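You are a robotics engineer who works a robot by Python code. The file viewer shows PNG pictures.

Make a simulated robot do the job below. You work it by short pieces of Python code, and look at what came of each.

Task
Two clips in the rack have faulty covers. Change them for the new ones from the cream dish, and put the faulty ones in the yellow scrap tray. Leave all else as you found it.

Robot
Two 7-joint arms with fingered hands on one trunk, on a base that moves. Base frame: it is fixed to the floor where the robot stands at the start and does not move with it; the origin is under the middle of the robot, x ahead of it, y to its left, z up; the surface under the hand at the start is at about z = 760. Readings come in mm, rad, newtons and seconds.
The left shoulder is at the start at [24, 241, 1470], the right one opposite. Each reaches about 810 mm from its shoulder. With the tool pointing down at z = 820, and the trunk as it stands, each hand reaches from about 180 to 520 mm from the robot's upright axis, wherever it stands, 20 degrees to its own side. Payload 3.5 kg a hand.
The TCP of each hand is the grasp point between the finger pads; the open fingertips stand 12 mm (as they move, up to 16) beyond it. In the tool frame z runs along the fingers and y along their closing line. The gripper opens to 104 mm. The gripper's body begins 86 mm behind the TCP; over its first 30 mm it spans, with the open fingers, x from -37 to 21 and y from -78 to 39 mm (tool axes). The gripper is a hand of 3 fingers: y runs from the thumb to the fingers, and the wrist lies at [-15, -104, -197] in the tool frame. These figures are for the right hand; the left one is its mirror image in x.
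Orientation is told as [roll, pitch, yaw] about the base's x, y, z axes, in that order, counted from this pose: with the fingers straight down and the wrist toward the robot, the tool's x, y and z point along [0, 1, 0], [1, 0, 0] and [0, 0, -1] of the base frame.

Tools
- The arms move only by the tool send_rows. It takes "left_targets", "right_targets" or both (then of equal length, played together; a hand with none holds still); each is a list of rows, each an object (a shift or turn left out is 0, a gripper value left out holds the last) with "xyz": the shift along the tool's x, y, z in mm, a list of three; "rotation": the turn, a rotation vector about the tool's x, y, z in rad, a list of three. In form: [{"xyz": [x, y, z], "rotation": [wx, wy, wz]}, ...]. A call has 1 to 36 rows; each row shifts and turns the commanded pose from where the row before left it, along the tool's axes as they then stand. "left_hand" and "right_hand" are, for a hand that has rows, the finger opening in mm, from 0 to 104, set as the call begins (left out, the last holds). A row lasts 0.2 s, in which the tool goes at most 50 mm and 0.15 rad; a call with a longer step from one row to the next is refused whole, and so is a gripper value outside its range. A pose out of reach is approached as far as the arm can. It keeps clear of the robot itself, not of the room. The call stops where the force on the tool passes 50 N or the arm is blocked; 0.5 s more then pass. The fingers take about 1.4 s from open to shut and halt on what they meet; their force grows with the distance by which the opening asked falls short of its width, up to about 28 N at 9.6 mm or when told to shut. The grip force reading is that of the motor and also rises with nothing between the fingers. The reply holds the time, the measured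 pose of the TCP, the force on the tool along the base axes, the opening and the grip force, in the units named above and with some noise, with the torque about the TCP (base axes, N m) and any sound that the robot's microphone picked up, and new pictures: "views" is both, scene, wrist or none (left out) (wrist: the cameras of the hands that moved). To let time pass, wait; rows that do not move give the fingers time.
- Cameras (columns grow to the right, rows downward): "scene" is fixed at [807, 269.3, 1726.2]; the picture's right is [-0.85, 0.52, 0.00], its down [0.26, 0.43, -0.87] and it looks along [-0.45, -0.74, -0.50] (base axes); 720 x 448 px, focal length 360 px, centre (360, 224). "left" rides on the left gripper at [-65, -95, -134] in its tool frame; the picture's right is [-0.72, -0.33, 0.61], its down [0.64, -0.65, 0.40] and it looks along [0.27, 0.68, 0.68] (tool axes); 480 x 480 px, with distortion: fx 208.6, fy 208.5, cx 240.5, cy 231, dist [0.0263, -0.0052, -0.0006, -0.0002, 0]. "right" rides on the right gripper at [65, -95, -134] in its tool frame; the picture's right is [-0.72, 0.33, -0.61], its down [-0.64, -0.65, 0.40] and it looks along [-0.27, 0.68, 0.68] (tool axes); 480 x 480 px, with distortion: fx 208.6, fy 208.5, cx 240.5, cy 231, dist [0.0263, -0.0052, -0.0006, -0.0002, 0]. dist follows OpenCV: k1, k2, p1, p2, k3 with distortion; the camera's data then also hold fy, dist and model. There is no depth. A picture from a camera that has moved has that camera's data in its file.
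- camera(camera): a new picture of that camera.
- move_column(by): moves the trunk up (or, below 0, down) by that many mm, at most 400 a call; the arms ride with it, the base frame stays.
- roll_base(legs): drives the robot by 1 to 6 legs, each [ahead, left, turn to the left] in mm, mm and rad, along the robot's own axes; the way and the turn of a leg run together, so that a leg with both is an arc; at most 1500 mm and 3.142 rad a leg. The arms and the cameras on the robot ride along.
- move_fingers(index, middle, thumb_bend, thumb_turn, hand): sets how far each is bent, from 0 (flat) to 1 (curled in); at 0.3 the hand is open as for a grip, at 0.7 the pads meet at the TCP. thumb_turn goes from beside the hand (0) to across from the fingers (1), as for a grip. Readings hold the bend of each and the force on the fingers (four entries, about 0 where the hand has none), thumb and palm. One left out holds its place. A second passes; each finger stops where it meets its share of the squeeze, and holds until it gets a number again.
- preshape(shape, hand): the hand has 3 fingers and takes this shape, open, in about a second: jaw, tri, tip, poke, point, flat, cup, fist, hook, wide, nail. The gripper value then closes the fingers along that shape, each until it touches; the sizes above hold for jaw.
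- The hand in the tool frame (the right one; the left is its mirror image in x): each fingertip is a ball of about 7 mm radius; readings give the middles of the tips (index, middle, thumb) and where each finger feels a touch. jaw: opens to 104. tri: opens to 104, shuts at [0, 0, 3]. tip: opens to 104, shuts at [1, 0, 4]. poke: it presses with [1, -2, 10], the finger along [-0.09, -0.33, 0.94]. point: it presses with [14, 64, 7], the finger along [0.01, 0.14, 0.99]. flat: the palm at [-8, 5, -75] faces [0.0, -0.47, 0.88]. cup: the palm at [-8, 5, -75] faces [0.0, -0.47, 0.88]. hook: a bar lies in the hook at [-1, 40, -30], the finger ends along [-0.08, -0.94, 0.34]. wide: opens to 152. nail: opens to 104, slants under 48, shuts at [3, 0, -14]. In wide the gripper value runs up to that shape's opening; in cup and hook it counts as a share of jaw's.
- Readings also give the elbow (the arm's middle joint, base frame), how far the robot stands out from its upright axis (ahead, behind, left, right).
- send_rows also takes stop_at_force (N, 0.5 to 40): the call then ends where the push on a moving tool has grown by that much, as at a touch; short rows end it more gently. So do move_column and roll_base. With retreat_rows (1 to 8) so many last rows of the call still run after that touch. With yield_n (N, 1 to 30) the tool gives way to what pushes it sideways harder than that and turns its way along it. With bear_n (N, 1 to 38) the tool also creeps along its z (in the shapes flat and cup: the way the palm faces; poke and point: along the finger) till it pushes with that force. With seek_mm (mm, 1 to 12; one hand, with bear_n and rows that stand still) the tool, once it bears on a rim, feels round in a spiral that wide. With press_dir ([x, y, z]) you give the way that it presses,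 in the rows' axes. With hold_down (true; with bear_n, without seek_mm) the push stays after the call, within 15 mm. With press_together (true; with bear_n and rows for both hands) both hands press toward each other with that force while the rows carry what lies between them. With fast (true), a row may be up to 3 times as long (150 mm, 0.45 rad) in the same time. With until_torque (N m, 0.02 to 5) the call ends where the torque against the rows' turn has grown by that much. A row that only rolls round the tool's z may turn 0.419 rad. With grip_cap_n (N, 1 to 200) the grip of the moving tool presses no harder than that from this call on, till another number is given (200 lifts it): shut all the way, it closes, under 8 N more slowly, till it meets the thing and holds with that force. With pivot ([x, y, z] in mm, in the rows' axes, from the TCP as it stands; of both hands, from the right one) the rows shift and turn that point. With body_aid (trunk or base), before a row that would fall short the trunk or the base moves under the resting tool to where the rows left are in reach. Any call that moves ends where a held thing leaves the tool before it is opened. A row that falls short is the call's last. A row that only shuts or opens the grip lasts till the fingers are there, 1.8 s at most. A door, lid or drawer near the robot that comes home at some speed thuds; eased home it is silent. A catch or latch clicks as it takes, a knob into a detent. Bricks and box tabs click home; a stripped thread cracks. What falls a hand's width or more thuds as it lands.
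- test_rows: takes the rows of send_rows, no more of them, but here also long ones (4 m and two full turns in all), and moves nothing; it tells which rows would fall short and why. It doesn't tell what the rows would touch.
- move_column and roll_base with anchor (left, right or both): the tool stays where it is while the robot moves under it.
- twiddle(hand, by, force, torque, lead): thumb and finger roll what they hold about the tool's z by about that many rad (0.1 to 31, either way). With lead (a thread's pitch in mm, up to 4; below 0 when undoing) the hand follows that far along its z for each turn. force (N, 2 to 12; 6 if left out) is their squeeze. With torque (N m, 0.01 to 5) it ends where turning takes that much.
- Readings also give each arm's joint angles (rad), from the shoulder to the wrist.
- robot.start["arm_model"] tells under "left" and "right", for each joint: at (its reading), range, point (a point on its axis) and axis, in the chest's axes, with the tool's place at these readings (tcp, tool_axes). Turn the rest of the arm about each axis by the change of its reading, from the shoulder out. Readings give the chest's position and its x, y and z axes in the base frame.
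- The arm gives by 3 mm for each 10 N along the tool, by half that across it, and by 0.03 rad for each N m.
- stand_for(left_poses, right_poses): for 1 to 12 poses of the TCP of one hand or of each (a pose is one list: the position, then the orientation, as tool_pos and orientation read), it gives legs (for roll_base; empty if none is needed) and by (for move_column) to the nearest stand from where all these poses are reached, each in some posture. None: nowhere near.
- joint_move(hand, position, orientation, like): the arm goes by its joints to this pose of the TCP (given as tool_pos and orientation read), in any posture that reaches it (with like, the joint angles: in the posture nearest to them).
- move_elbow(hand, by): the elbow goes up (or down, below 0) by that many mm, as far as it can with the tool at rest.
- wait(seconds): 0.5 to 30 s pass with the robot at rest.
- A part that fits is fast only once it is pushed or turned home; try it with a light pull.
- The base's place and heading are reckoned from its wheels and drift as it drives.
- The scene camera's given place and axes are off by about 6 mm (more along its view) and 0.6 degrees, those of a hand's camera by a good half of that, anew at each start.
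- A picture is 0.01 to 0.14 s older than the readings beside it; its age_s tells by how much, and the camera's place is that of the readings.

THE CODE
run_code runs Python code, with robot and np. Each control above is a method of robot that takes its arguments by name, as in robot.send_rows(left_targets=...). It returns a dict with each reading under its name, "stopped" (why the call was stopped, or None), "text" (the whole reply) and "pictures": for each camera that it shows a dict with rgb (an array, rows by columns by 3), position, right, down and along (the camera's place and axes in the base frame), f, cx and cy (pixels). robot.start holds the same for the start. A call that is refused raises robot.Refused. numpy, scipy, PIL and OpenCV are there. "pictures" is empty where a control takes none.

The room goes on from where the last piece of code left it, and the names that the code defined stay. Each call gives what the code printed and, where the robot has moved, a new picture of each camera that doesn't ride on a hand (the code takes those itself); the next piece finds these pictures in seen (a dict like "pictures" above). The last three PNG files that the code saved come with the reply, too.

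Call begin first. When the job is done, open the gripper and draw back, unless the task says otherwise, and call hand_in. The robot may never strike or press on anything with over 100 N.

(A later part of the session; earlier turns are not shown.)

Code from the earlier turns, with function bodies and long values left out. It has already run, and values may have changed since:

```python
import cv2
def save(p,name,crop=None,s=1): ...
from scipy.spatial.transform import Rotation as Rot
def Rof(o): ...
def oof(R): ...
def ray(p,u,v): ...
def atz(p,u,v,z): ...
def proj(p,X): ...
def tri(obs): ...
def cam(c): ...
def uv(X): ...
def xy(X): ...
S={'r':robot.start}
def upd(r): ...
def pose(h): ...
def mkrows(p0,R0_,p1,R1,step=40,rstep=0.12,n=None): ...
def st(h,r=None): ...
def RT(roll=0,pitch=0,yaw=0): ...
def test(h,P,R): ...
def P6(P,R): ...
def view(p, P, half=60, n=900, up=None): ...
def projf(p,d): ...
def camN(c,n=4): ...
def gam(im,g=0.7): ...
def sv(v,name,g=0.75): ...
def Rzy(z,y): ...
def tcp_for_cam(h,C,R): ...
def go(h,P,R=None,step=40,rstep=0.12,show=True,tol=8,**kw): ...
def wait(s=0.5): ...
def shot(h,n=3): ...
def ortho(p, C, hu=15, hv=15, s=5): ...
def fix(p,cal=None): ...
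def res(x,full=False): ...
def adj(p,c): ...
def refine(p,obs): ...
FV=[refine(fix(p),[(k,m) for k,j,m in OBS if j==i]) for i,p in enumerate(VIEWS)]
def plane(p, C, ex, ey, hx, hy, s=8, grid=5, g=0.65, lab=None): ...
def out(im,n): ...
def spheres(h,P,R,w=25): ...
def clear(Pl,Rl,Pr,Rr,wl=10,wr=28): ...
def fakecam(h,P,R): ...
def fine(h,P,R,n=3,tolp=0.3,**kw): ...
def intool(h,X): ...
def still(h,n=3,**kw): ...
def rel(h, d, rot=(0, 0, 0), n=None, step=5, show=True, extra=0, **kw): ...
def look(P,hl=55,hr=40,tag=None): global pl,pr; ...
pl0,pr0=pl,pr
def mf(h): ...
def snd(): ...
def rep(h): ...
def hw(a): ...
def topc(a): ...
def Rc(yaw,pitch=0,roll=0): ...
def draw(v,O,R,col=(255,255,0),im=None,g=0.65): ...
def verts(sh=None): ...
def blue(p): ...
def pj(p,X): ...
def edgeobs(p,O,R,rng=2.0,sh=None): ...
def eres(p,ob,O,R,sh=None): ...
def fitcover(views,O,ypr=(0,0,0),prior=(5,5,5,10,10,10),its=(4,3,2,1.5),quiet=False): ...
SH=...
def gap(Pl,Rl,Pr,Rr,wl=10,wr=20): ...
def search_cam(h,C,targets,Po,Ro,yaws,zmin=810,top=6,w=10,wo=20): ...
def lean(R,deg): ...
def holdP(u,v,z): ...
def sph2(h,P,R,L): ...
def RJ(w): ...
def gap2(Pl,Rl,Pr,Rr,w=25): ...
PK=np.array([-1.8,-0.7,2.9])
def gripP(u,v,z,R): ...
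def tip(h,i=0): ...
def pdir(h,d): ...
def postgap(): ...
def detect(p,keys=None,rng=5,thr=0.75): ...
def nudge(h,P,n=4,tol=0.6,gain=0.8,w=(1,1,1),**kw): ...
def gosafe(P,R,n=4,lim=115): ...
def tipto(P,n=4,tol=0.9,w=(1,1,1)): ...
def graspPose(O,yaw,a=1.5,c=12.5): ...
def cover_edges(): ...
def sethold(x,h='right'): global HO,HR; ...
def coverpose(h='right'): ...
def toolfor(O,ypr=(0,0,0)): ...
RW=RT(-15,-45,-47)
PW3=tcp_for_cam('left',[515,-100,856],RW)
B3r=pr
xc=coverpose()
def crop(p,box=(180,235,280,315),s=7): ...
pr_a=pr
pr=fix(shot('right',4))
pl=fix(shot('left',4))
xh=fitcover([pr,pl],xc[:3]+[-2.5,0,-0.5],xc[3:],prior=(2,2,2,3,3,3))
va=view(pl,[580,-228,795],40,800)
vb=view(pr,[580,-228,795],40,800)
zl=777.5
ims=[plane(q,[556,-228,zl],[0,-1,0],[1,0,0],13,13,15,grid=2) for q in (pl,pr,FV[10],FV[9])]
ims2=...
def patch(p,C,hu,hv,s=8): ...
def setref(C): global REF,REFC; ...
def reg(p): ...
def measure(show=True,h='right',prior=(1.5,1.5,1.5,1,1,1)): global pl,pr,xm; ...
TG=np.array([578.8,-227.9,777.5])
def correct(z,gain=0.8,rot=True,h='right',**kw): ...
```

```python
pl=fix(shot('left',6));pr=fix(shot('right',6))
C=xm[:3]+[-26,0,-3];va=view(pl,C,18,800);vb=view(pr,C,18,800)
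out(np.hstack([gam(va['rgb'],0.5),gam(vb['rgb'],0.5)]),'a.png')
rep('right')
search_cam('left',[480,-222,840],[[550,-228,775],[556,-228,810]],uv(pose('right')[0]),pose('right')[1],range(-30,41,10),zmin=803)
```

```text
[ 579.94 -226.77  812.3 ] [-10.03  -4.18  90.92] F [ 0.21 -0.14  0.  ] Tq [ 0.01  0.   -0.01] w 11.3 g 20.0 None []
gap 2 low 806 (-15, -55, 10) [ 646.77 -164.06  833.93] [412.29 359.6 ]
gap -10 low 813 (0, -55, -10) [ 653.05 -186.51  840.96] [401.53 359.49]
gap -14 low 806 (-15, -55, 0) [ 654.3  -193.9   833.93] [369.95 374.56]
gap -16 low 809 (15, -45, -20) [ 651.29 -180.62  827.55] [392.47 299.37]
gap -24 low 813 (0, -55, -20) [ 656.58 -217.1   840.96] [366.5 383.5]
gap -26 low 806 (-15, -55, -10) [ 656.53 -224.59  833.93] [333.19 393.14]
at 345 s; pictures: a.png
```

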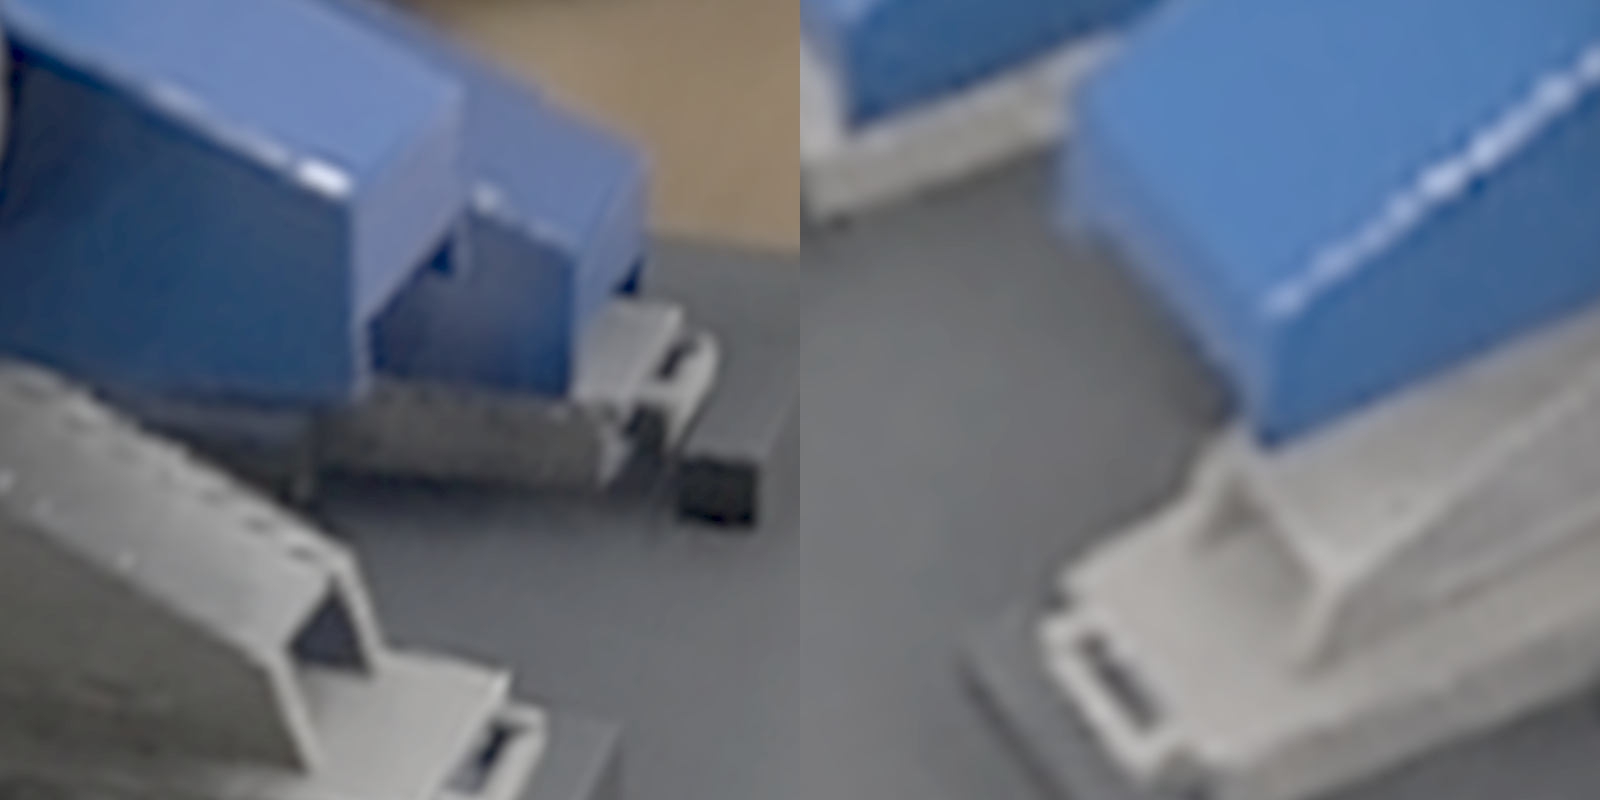

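```python
Q={}
for nm,a,b in [('TL',(357,203),(272,95)),('TR',(463,85),(475,315)),('BL',(352,407),(268,240)),('BR',(464,272),(466,455)),('wallL',(368,318),(285,215)),('wallR',(456,222),(440,385)),('deckR',(508,674),(410,755))]:
    X,e=tri([(va,*a),(vb,*b)]);Q[nm]=uv(X);print(nm,uv(X),e)
for a,b in (('TL','TR'),('BL','BR'),('wallL','wallR')):
    d=Q[a]-Q[b];print('roll',np.degrees(np.arctan2(d[2],d[1])),'yaw',np.degrees(np.arctan2(-d[0],d[1])),'w',np.linalg.norm(d),'mid',(Q[a]+Q[b])/2)
for a,b in (('TL','BL'),('TR','BR')):
    d=Q[a]-Q[b];print('roll',np.degrees(np.arctan2(-d[1],d[2])),np.linalg.norm(d))
```

```text
TL [ 551.52 -219.07  808.08] [0.2, 0.2]
TR [ 551.91 -234.67  807.9 ] [0.0, 0.0]
BL [ 551.46 -218.7   798.85] [0.4, 0.4]
BR [ 551.73 -234.46  798.85] [0.0, 0.0]
wallL [ 551.35 -220.55  802.18] [0.4, 0.4]
wallR [ 551.53 -232.75  801.98] [0.1, 0.1]
deckR [ 549.2  -234.    778.21] [0.0, 0.0]
roll 0.6411615056838775 yaw 1.4330966610346731 w 15.604098713999116 mid [ 551.72 -226.87  807.99]
roll 0.003434730141070235 yaw 0.9923752996805973 w 15.759552510619205 mid [ 551.6  -226.58  798.85]
roll 0.9327732020744873 yaw 0.8667603351306787 w 12.197769118650287 mid [ 551.44 -226.65  802.08]
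roll 2.2922105809220055 9.23126538499218
roll 1.3309008487845948 9.054279067742314
at 345 s; pictures: none, as the robot has not moved
```

```python
SH[10]=0.2;SH[8]=8.0
rel('right',[0.5,-0.5,-6],(-1,0,0),step=2,extra=2,show=False,stop_at_force=2);print(S['r']['stopped'])
PRI=(1.5,1.5,1.5,1,1,0.3)
measure(False,prior=PRI)
correct(785,rot=False,stop_at_force=2);print(S['r']['stopped']);measure(prior=PRI)
```

```text
None
by arm [ 578.33 -229.64  790.48   -0.19   -0.19   -1.08] seen [ 579.57 -228.2   790.89    0.74    1.51   -1.07] reg L [-0. -0.] 1.00 R [-0.    0.88] 0.95 F [-0.1  -0.36 -0.55]
None
by arm [ 577.81 -228.45  784.58   -0.19   -0.19   -1.08] seen [ 578.49 -228.12  785.03    0.1     1.24   -1.04] reg L [-0. -0.] 0.99 R [ 0.75 -0.12] 0.95 F [-0.3  -0.03  0.37]
at 349 s; pictures: scene, a.png
```

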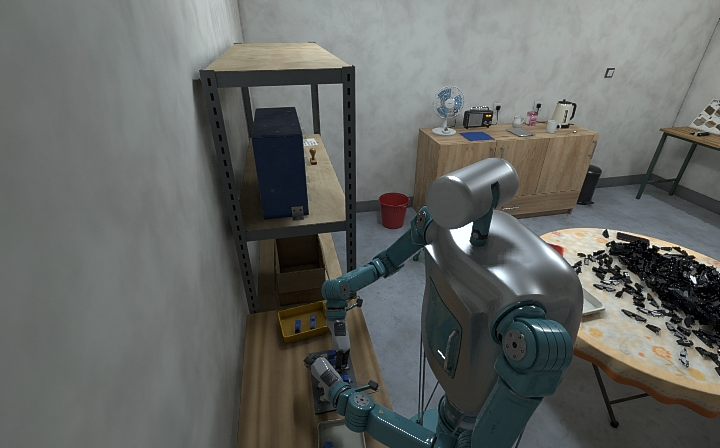

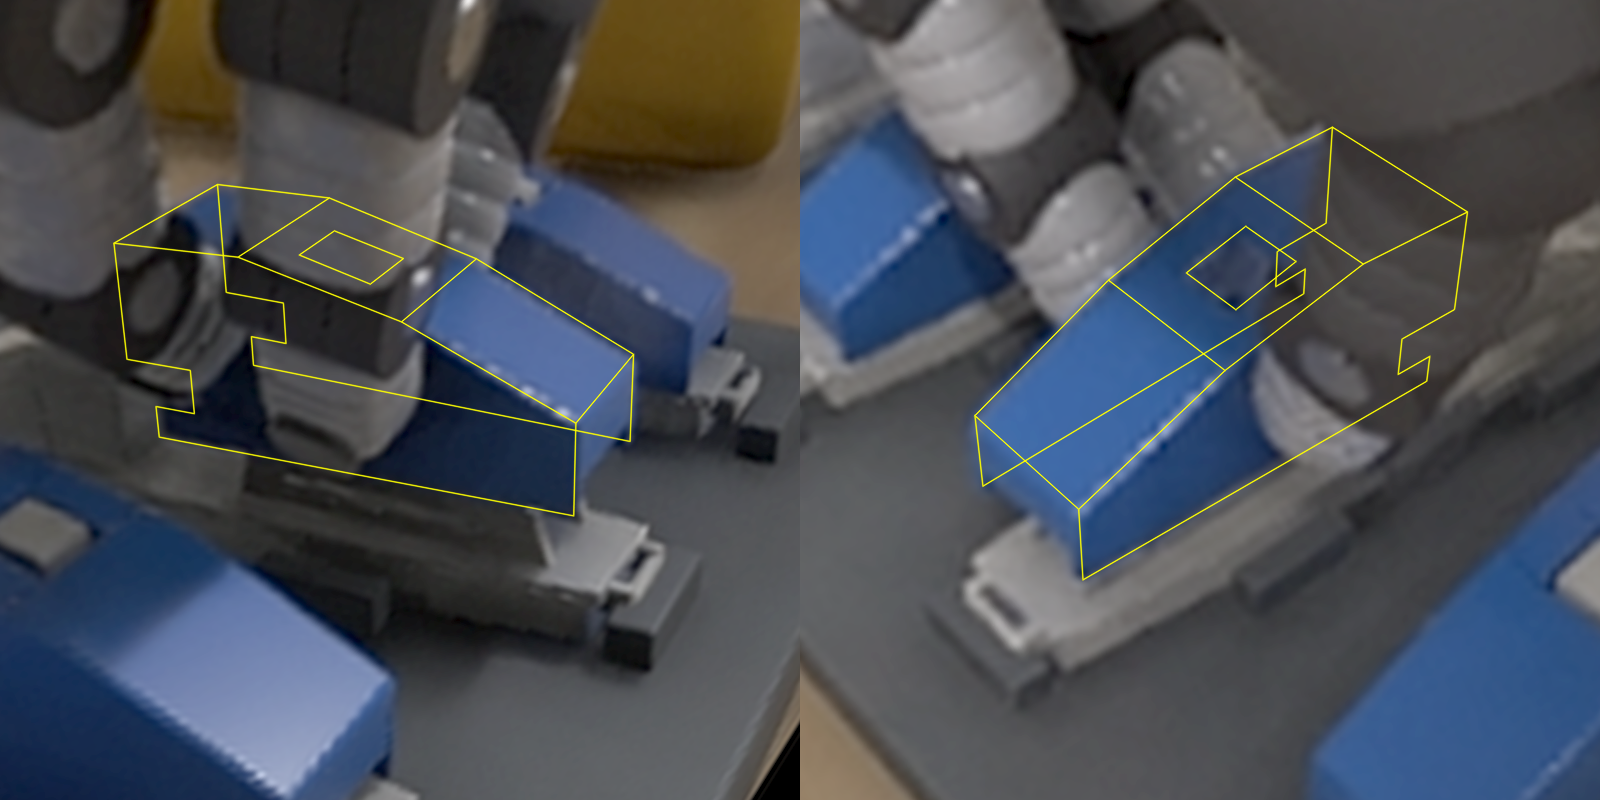

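```python
rel('right',[0.3,0.1,-3],(0,-0.7,0),step=1.5,extra=2,show=False,stop_at_force=2.5);print(S['r']['stopped']);measure(False,prior=PRI)
for i in range(6):
    d=(TG-xm[:3])*0.5;d[2]=-1
    rel('right',d,extra=3,show=False);rep('right');measure(False,prior=PRI)
    if mf('right')[2]>2.5:break
measure(prior=PRI);print(S['r'].get('right_touch'))
```

```text
None
by arm [ 578.87 -230.25  780.96   -0.27   -0.64   -1.13] seen [ 579.2  -228.45  782.26    0.5     0.76   -1.1 ] reg L [-0.   -0.12] 0.98 R [ 0.5 -2.5] 0.98 F [-0.07 -0.27 -0.04]
[ 580.32 -226.63  795.6 ] [-10.71  -2.92  90.92] F [ 0.07  0.13 -0.1 ] Tq [-0.    0.01  0.  ] w 11.4 g 20.1 None []
by arm [ 578.4  -228.3   780.46   -0.27   -0.64   -1.13] seen [ 580.49 -227.3   781.38    0.76    1.2    -1.08] reg L [-0. -0.] 0.98 R [ 0.12 -2.38] 0.97 F [0.1  0.23 0.23]
[ 579.23 -227.76  794.  ] [-10.71  -2.92  90.92] F [-0.08  0.23 -0.28] Tq [-0.01 -0.01  0.05] w 12.1 g 20.3 None []
by arm [ 577.4  -229.39  778.86   -0.27   -0.64   -1.13] seen [ 578.43 -228.32  780.32    1.07    0.67   -1.1 ] reg L [-0.   -0.12] 0.98 R [ 0.38 -0.88] 0.94 F [ 0.41  0.14 -0.15]
[ 580.01 -227.27  792.9 ] [-10.71  -2.92  90.92] F [ 0.19  0.15 -0.02] Tq [ 0.01 -0.02  0.03] w 12.1 g 20.4 None []
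by arm [ 578.19 -228.9   777.86   -0.27   -0.64   -1.13] seen [ 578.14 -228.01  779.33    1.37   -0.08   -1.1 ] reg L [-0. -0.] 0.97 R [1.75 2.5 ] 0.95 F [-0.16 -0.14 -0.13]
[ 578.99 -226.78  791.7 ] [-10.71  -2.92  90.92] F [-0.02 -0.08 -0.13] Tq [ 0.01  0.   -0.01] w 11.3 g 19.9 None []
by arm [ 577.17 -228.41  776.56   -0.27   -0.64   -1.13] seen [ 578.38 -227.28  778.07   -0.06    0.49   -1.07] reg L [-0.12 -0.  ] 0.96 R [-0.   -0.12] 0.94 F [ 0.03  0.01 -0.24]
[ 578.9  -226.81  791.2 ] [-10.71  -2.92  90.92] F [0.09 0.17 1.18] Tq [-0.01  0.01 -0.01] w 11.3 g 20.4 None []
by arm [ 577.04 -228.35  776.06   -0.27   -0.64   -1.13] seen [ 578.36 -227.3   777.81   -0.04    0.52   -1.03] reg L [-0.25 -0.25] 0.97 R [-0.12 -0.12] 0.95 F [-0.    0.03  1.89]
[ 579.63 -228.89  791.8 ] [-10.71  -2.92  90.92] F [-0.18 -0.16  2.49] Tq [-0.01 -0.01  0.  ] w 11.4 g 19.7 None ['heard: snap']
by arm [ 577.8  -230.52  776.56   -0.39   -0.64   -1.13] seen [ 578.62 -227.81  777.76    0.95    0.53   -1.08] reg L [-0.   -0.62] 0.96 R [ 0.88 -0.12] 0.95 F [-0.73 -0.1   2.05]
by arm [ 577.8  -230.52  776.56   -0.39   -0.64   -1.13] seen [ 578.59 -227.76  777.75    1.01    0.43   -1.07] reg L [-0.   -0.62] 0.96 R [ 0.88 -0.12] 0.96 F [-0.3   0.31  2.4 ]
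[[5.5, 8.0, 4.6], [-12.1, 9.7, 2.7], [0.4, -9.7, 2.9]]
at 359 s; pictures: scene, a.png
```

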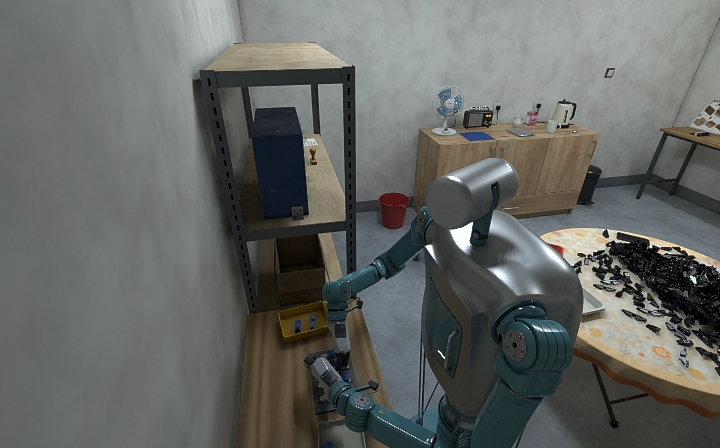

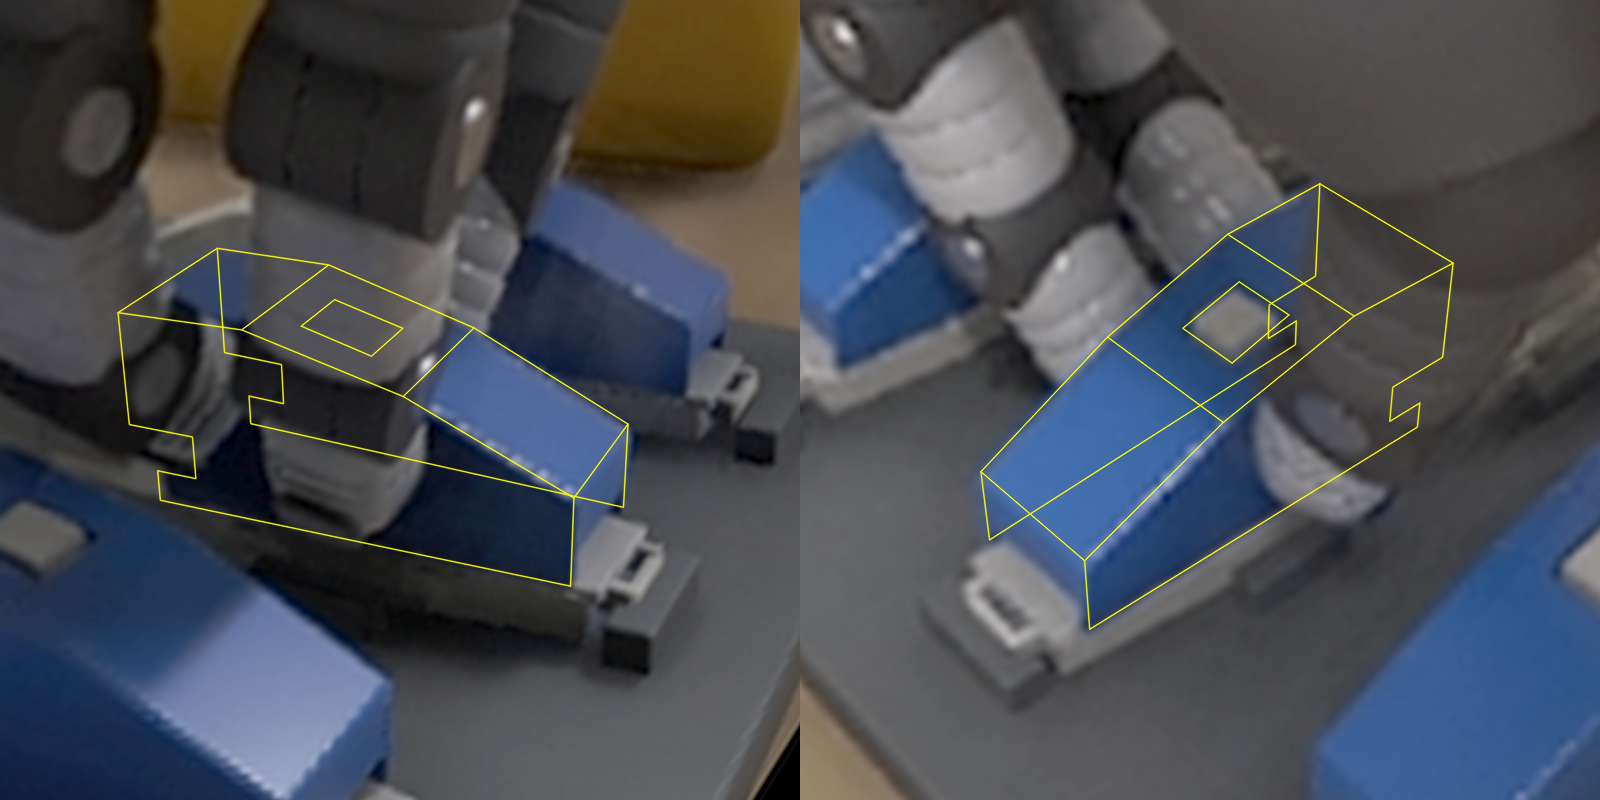

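```python
n=0
for i in range(5):
    rel('right',[0,0,-1],extra=3,show=False);rep('right');n+=1
    if mf('right')[2]>9:break
measure(False,prior=PRI);a0,b0=look(TG+[0,0,8],45,40,'a')
for i in range(n+4):
    rel('right',[0,0,1],extra=2,show=False);rep('right')
a1,b1=look(TG+[0,0,8],45,40,'b')
```

```text
[ 579.56 -228.7   791.4 ] [-10.77  -2.92  90.81] F [-0.68  0.23  4.29] Tq [-0.05 -0.02 -0.03] w 11.6 g 19.8 None []
[ 580.68 -227.67  791.2 ] [-10.77  -2.92  90.81] F [-0.51 -0.07  6.92] Tq [-0.06 -0.03 -0.05] w 11.6 g 19.5 None []
[ 580.81 -227.42  790.9 ] [-10.83  -2.92  90.81] F [-0.66 -0.37  8.45] Tq [-0.09  0.   -0.05] w 11.7 g 19.9 None []
[ 581.06 -227.22  790.9 ] [-10.94  -3.04  90.75] F [-0.09  0.25  8.29] Tq [-0.   -0.02 -0.02] w 11.6 g 20.3 None []
[ 581.09 -227.32  790.7 ] [-11.    -3.09  90.81] F [-0.48  0.29 10.22] Tq [-0.01 -0.03 -0.01] w 11.6 g 19.9 None []
by arm [ 578.11 -227.84  775.65   -0.4    -0.93   -0.95] seen [ 580.31 -225.22  775.38    1.25   -1.33   -0.94] reg L [ 0.25 -0.25] 0.94 R [ 0.88 -1.38] 0.96 F [-0.19  0.67 10.53]
[ 579.59 -226.36  790.9 ] [-10.89  -3.09  90.75] F [0.82 0.02 8.46] Tq [ 0.   -0.01  0.  ] w 11.5 g 20.2 None []
[ 579.59 -226.36  790.9 ] [-10.83  -3.09  90.86] F [0.56 0.71 8.15] Tq [-0.03 -0.02 -0.03] w 11.5 g 19.9 None []
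[ 579.65 -226.55  791.1 ] [-10.83  -2.98  90.92] F [0.18 0.79 4.55] Tq [ 0.02 -0.03 -0.01] w 11.4 g 19.9 None []
[ 579.59 -226.68  791.1 ] [-10.83  -2.98  90.92] F [0.11 0.41 4.63] Tq [ 0.   -0.01  0.03] w 11.4 g 19.8 None []
[ 580.01 -227.27  792.4 ] [-10.71  -2.86  90.86] F [ 0.5  -0.01  2.23] Tq [-0.05 -0.03  0.03] w 11.3 g 19.4 None []
[ 580.01 -227.27  792.5 ] [-10.71  -2.86  90.86] F [0.02 0.08 0.59] Tq [ 0.02 -0.05  0.04] w 11.3 g 20.3 None []
[ 579.09 -227.06  792.6 ] [-10.71  -2.86  90.86] F [-0.2  -0.16 -0.48] Tq [ 0.02 -0.02  0.01] w 11.2 g 20.1 None []
[ 579.73 -227.69  794.3 ] [-10.71  -2.86  90.86] F [-0.55 -0.18 -0.06] Tq [ 0.01 -0.02 -0.02] w 11.3 g 20.1 None []
[ 579.11 -228.01  795.9 ] [-10.71  -2.86  90.86] F [ 0.3  -0.23  0.35] Tq [-0.02  0.    0.  ] w 11.3 g 20.1 None []
at 371 s; pictures: scene, a.png, b.png
```

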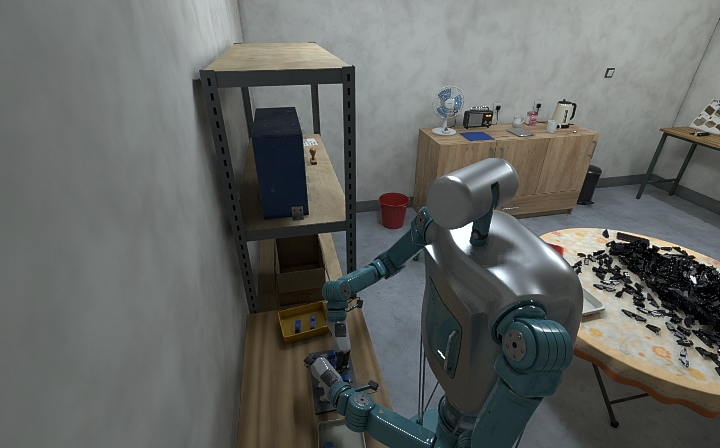

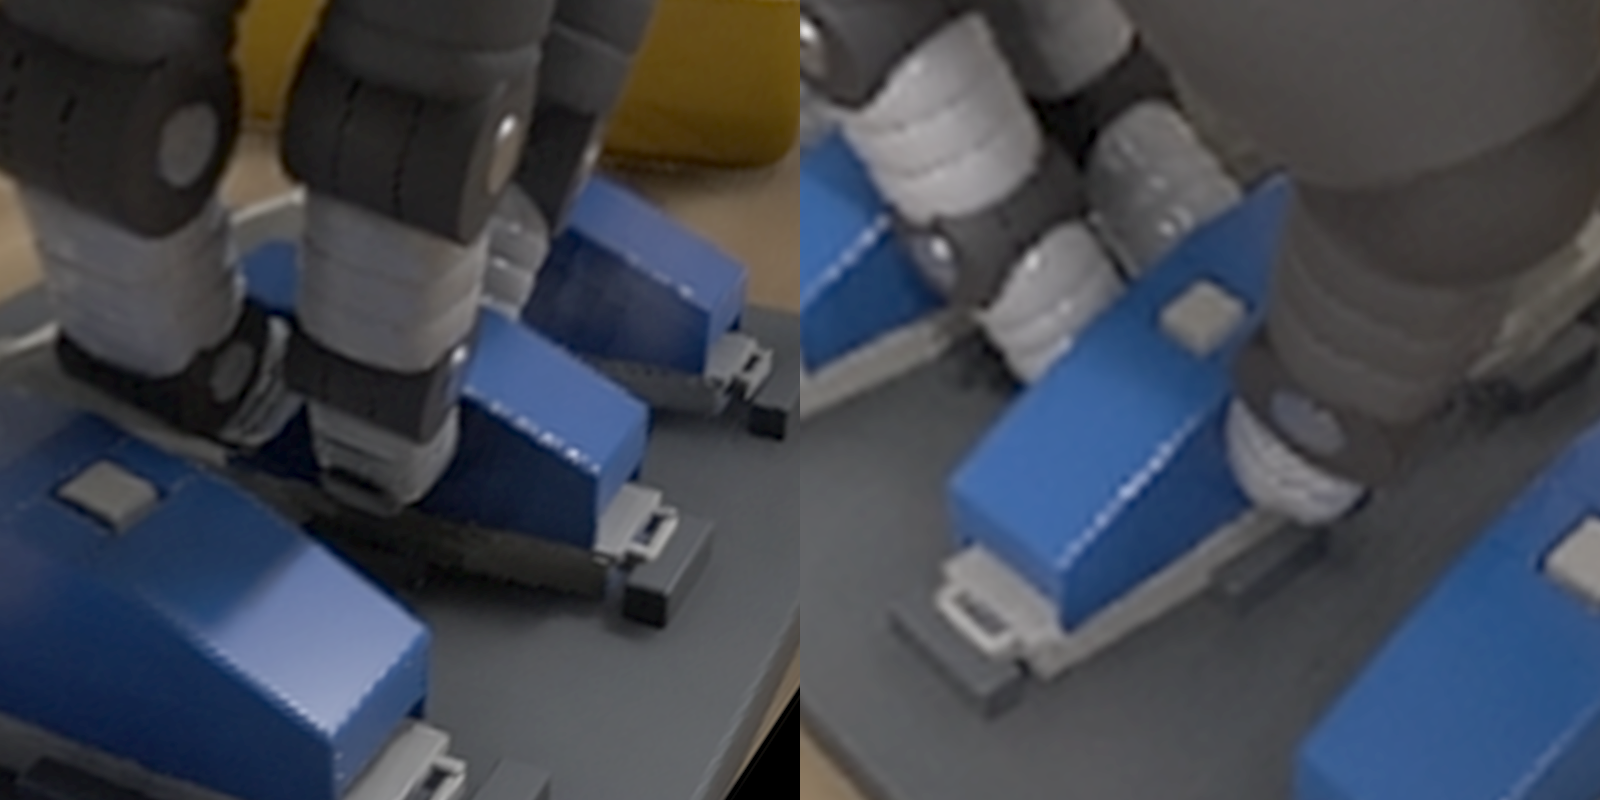

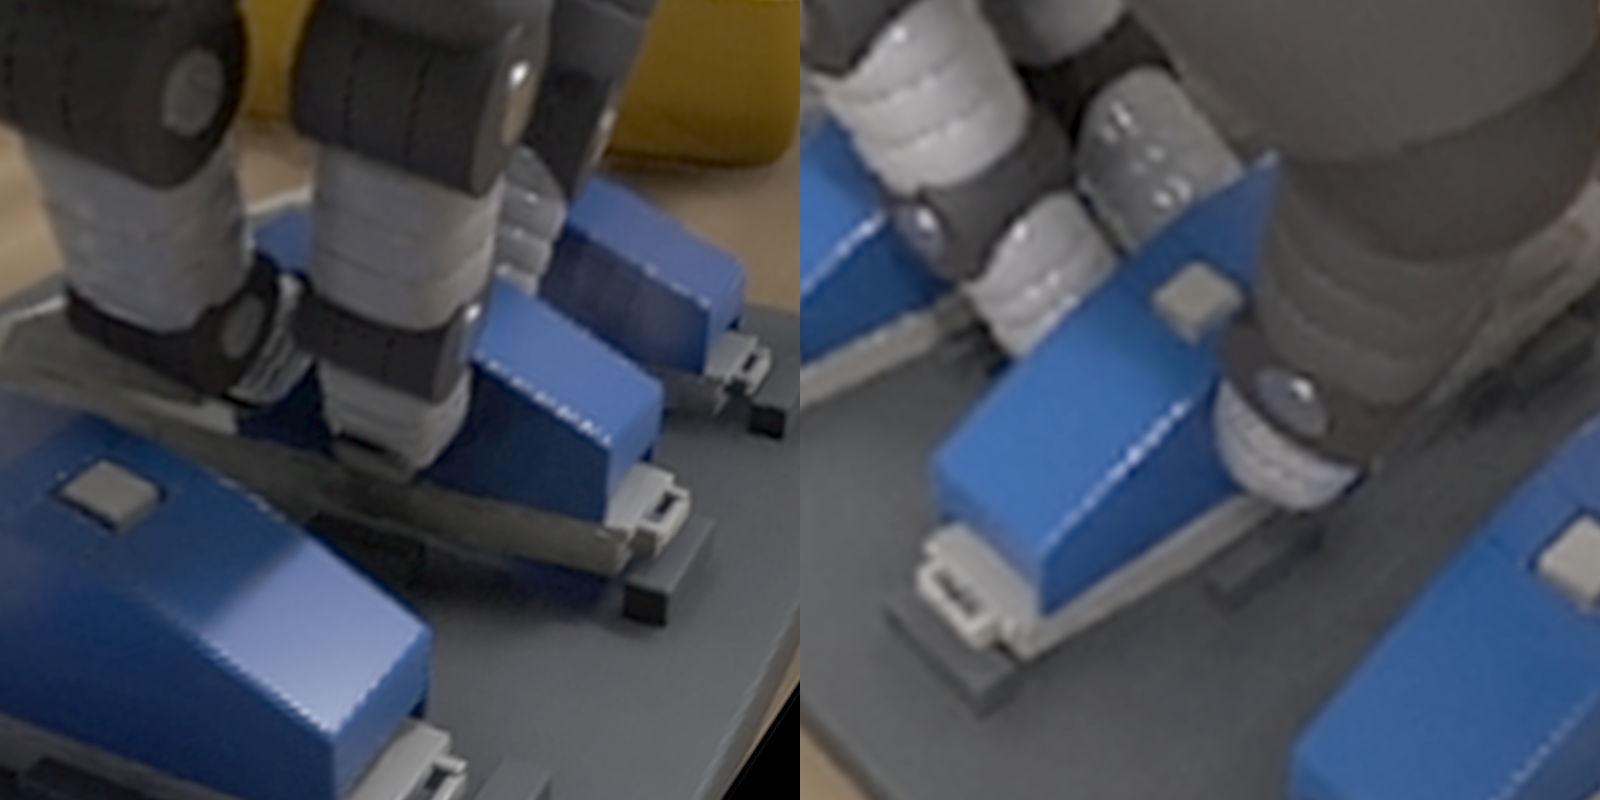

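```python
rel('right',[3.5,0.3,-1],step=1.5,extra=3,show=False,stop_at_force=2.5);rep('right')
for i in range(7):
    rel('right',[0,0,-1],extra=3,show=False);rep('right')
    if mf('right')[2]>2.5:break
look(TG+[0,0,8],45,40,'a')
```

```text
[ 583.97 -227.68  794.  ] [-10.71  -2.86  90.86] F [-0.05 -0.26 -0.23] Tq [ 0.02 -0.    0.01] w 11.3 g 19.9 None []
[ 582.85 -226.91  794.5 ] [-10.71  -2.86  90.86] F [-0.39  0.16 -0.29] Tq [0.01 0.03 0.04] w 11.9 g 19.8 None []
[ 584.63 -227.14  791.6 ] [-10.71  -2.86  90.86] F [-0.21  0.08 -0.25] Tq [ 0.05 -0.03 -0.02] w 11.9 g 19.7 None []
[ 582.85 -226.91  792.  ] [-10.71  -2.86  90.86] F [ 0.36 -0.04  1.74] Tq [ 0.03  0.02 -0.04] w 11.7 g 19.3 None []
[ 583.46 -227.12  791.9 ] [-10.71  -2.86  90.86] F [-0.43 -0.36  2.34] Tq [ 0.   -0.01 -0.02] w 11.7 g 20.5 None []
[ 582.99 -227.92  790.1 ] [-10.77  -2.92  90.86] F [-0.25  0.06  4.12] Tq [-0.03  0.02 -0.03] w 11.9 g 19.5 None []
at 377 s; pictures: scene, a.png
```

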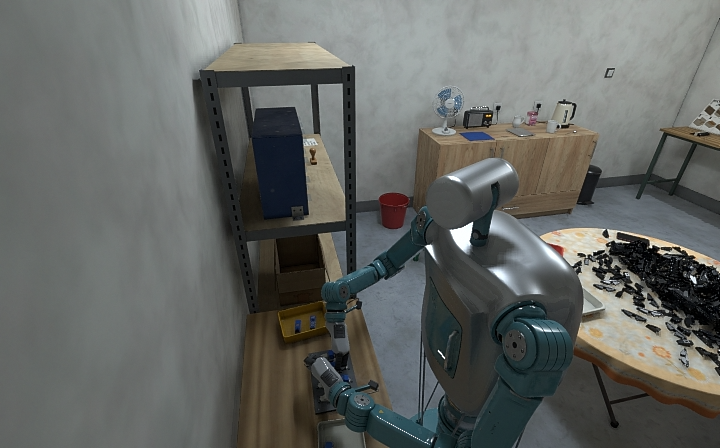

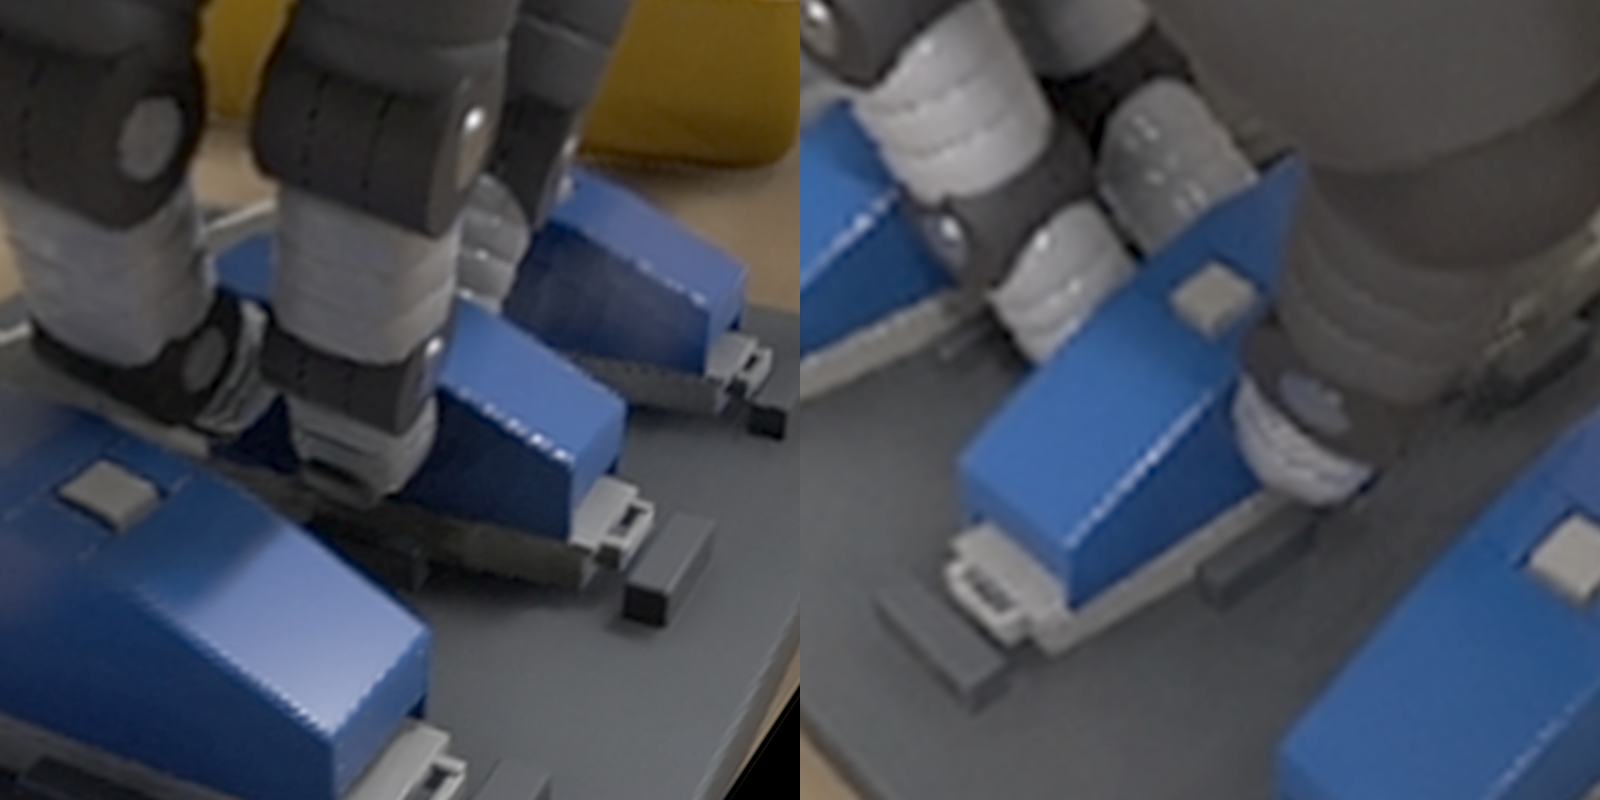

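```python
rel('right',[0,-0.3,1],extra=2,show=False);rep('right')
still('right',5,right_hand=21);rep('right');print(S['r']['right_fingertips'],S['r'].get('right_touch'),S['r']['right_finger forces'])
rel('right',[0,0,14],step=2,stop_at_force=2);print(S['r'].get('right_touch'))
look(TG+[0,0,8],45,40,'a')
```

```text
[ 582.96 -227.83  790.2 ] [-10.77  -2.86  90.98] F [-0.8  -0.38  3.38] Tq [-0.02 -0.03 -0.02] w 11.9 g 19.7 None []
[ 583.58 -227.18  790.3 ] [-10.77  -2.86  90.98] F [-0.12 -0.03  0.88] Tq [-0.    0.01  0.03] w 21.6 g 0.1 None []
[[6.0, 16.4, 4.2], [-10.9, 18.2, 3.9], [-1.1, -18.8, 3.5]] None [0.0, 0.0, 0.0, 0.0, 0.0, 0.0]
right uvz [ 584.21 -226.54  802.6 ] rpyT [-10.77  -2.86  90.98] F [0.31 0.32 0.3 ] w 21.9 g 0.0 stop None t 382.0
None
at 382 s; pictures: scene, a.png
```

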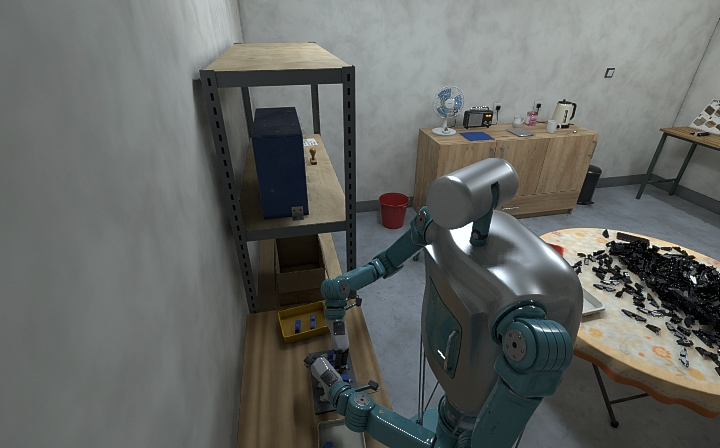

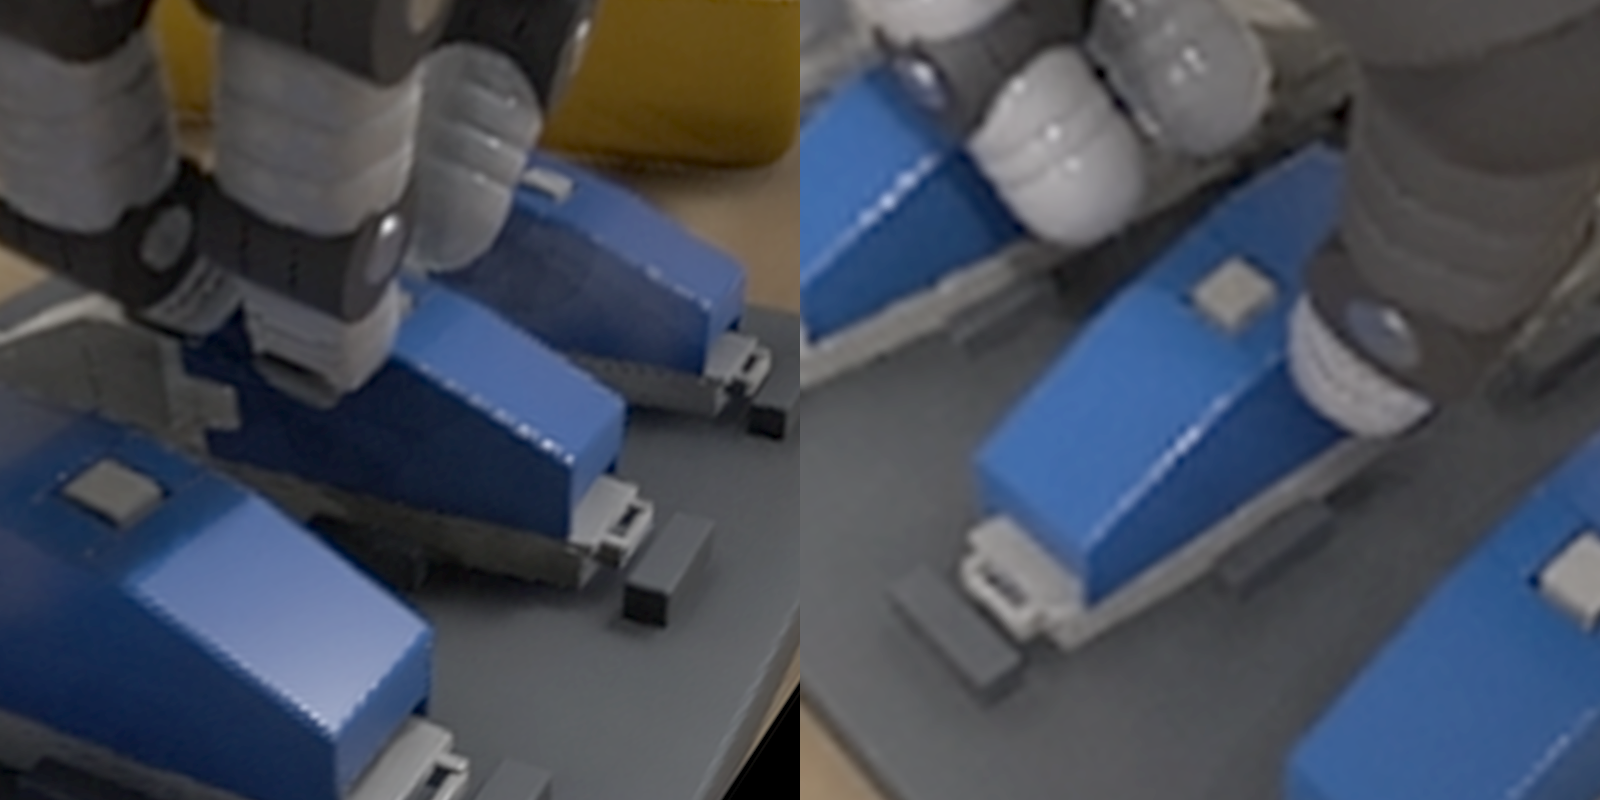

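```python
rel('right',[-10,0,45],step=10)
go('left',PW3+[0,70,35],RW)
go('left',[650,0,870],RT(0,-10,-60))
upd(robot.preshape(shape='poke',hand='left'))
RP=RT(0,-10,-60)
go('left',np.array([655,-12,810])-uv(RP@PK),RP,step=15)
RWr=RT(0,-25,55);PWr=np.array([690,-95,835.])
print(gap2(uv(pose('left')[0]),RP,PWr,RWr),gap2(np.array([657,-12,779]),RP,PWr,RWr),proj(fakecam('right',PWr,RWr),[xy([646,14,775]),xy([657,-12,775])]))
go('right',[620,-160,860],RT(0,-15,60),right_hand=10);print(postgap())
go('right',PWr,RWr,step=15,stop_at_force=3);wait()
pl=fix(shot('left'));pr=fix(shot('right'))
x2=fitcover([pr,pl],[646.5,14,766],(75,-0.5,0),prior=(3,3,1,5,0.2,0.2));print(tip('left'))
out(np.hstack([draw(view(q,[650,5,780],55,800),x2[:3],Rc(*x2[3:])) for q in (pl,pr)]),'a.png')
out(np.hstack([plane(q,[650,5,777],[0,-1,0],[1,0,0],50,35,8,grid=5) for q in (pl,pr)]),'b.png')
```

```text
right uvz [ 574.07 -227.23  847.5 ] rpyT [-10.77  -2.86  90.98] F [ 0.15  0.79 -1.1 ] w 21.9 g 0.0 stop None t 383.5
left uvz [ 651.98 -136.27  856.3 ] rpyT [-15.07 -44.98 -46.93] F [0.28 0.42 0.7 ] w 8.9 g 0.2 stop None t 384.4
left uvz [651.22  -0.07 866.5 ] rpyT [  0.11 -10.2  -60.05] F [-0.16 -0.16 -0.1 ] w 8.9 g 0.0 stop None t 386.1
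left uvz [656.69 -10.23 813.2 ] rpyT [  0.11 -10.2  -60.05] F [-0.39  0.5  -0.2 ] w 0.1 g 0.1 stop None t 389.0
(np.float64(37.4), (np.int64(4), np.int64(5))) (np.float64(35.7), (np.int64(5), np.int64(3))) [[134.98 213.98]
 [147.49 234.18]]
right uvz [ 620.64 -159.64  862.  ] rpyT [  0.11 -15.36  59.98] F [ 0.07 -0.19  0.2 ] w 8.5 g 0.1 stop None t 390.5
176
right uvz [689.46 -94.75 832.9 ] rpyT [  0.29 -24.47  55.28] F [-0.59 -0.42  0.  ] w 8.4 g 0.1 stop None t 394.9
fit [646.27  13.99 764.87  76.19  -0.52   0.06] sd [0.16 0.11 0.2  0.35 0.19 0.22] n [19, 59] rms 0.50
[654.45 -11.3  810.57]
at 395 s; pictures: scene, a.png, b.png
```

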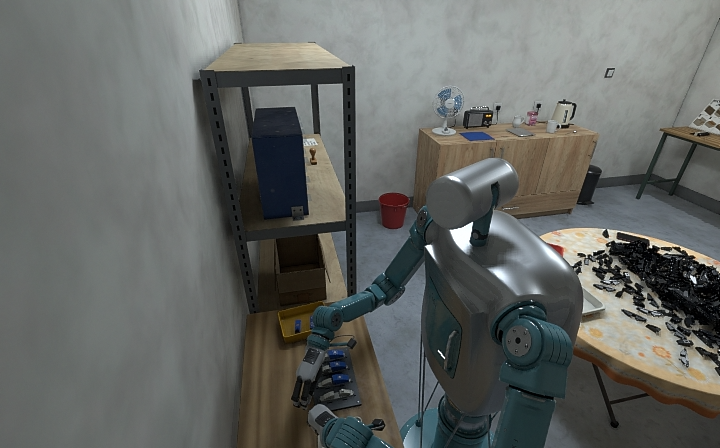

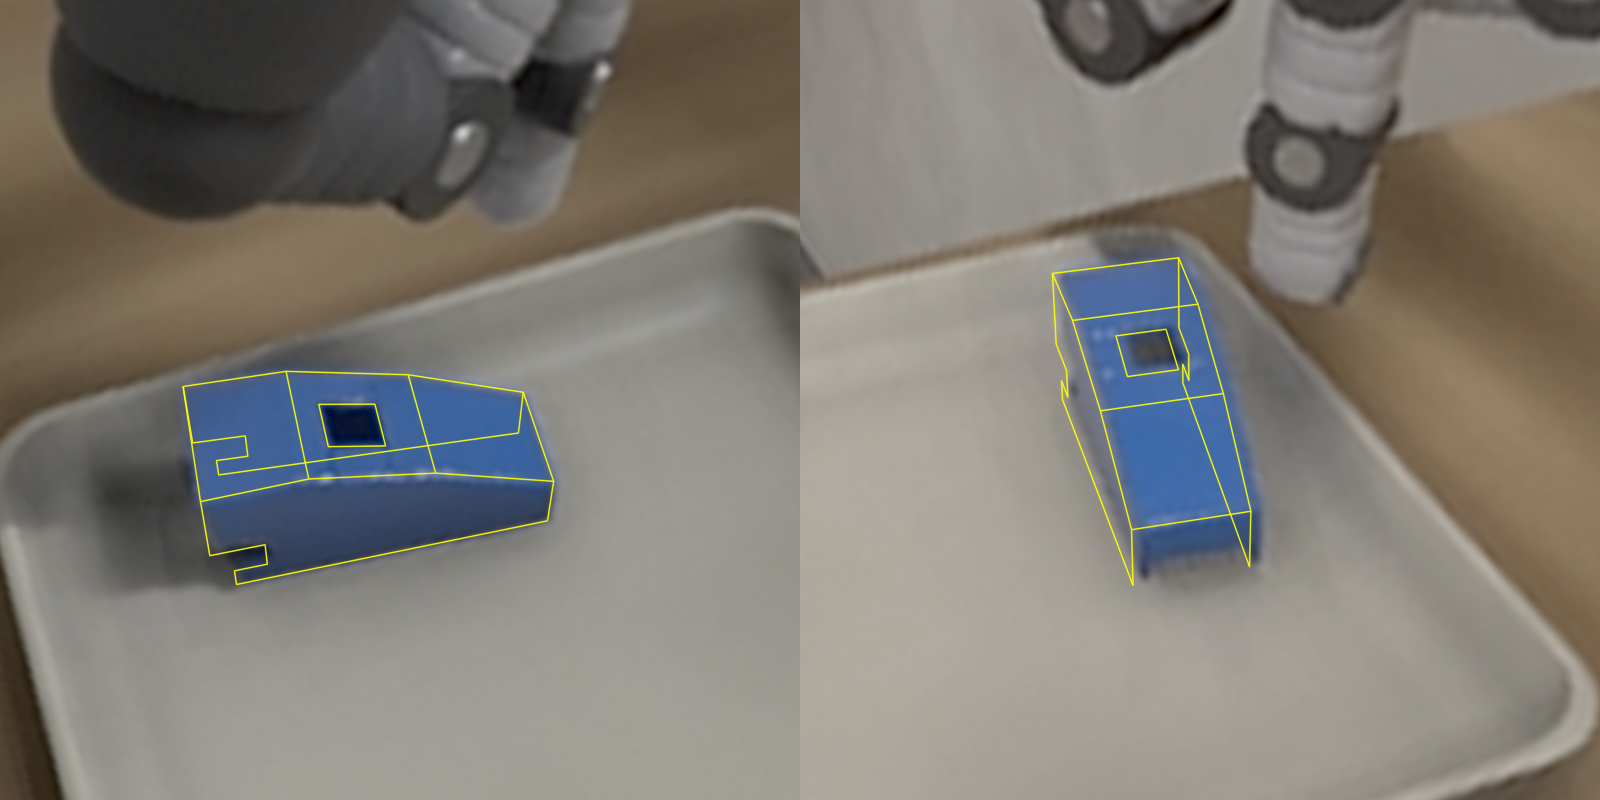

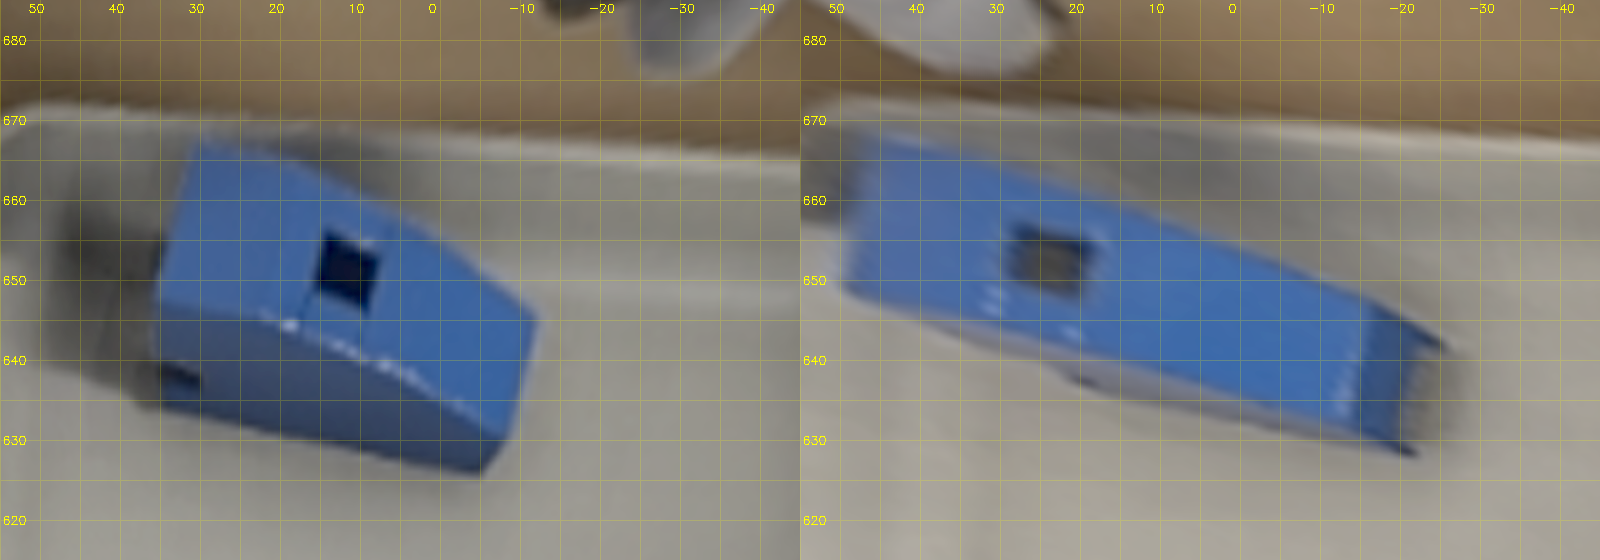

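```python
tipto([657,-11.5,790]);tipto([657,-11.5,782]);tipto([657,-11.5,775.5]);print(S['r'].get('left_touch'));rep('left')
look([650,0,778],45,45)
```

```text
tip [657.74 -11.31 790.37]
tip [656.99 -12.2  782.27]
tip [657.01 -11.35 774.67]
None
[658.99 -10.16 777.8 ] [ -0.17  -9.91 -60.11] F [ 0.2  -0.   -0.39] Tq [ 0.03 -0.01  0.03] w 0.1 g 0.1 None []
at 404 s; pictures: scene, a.png
```

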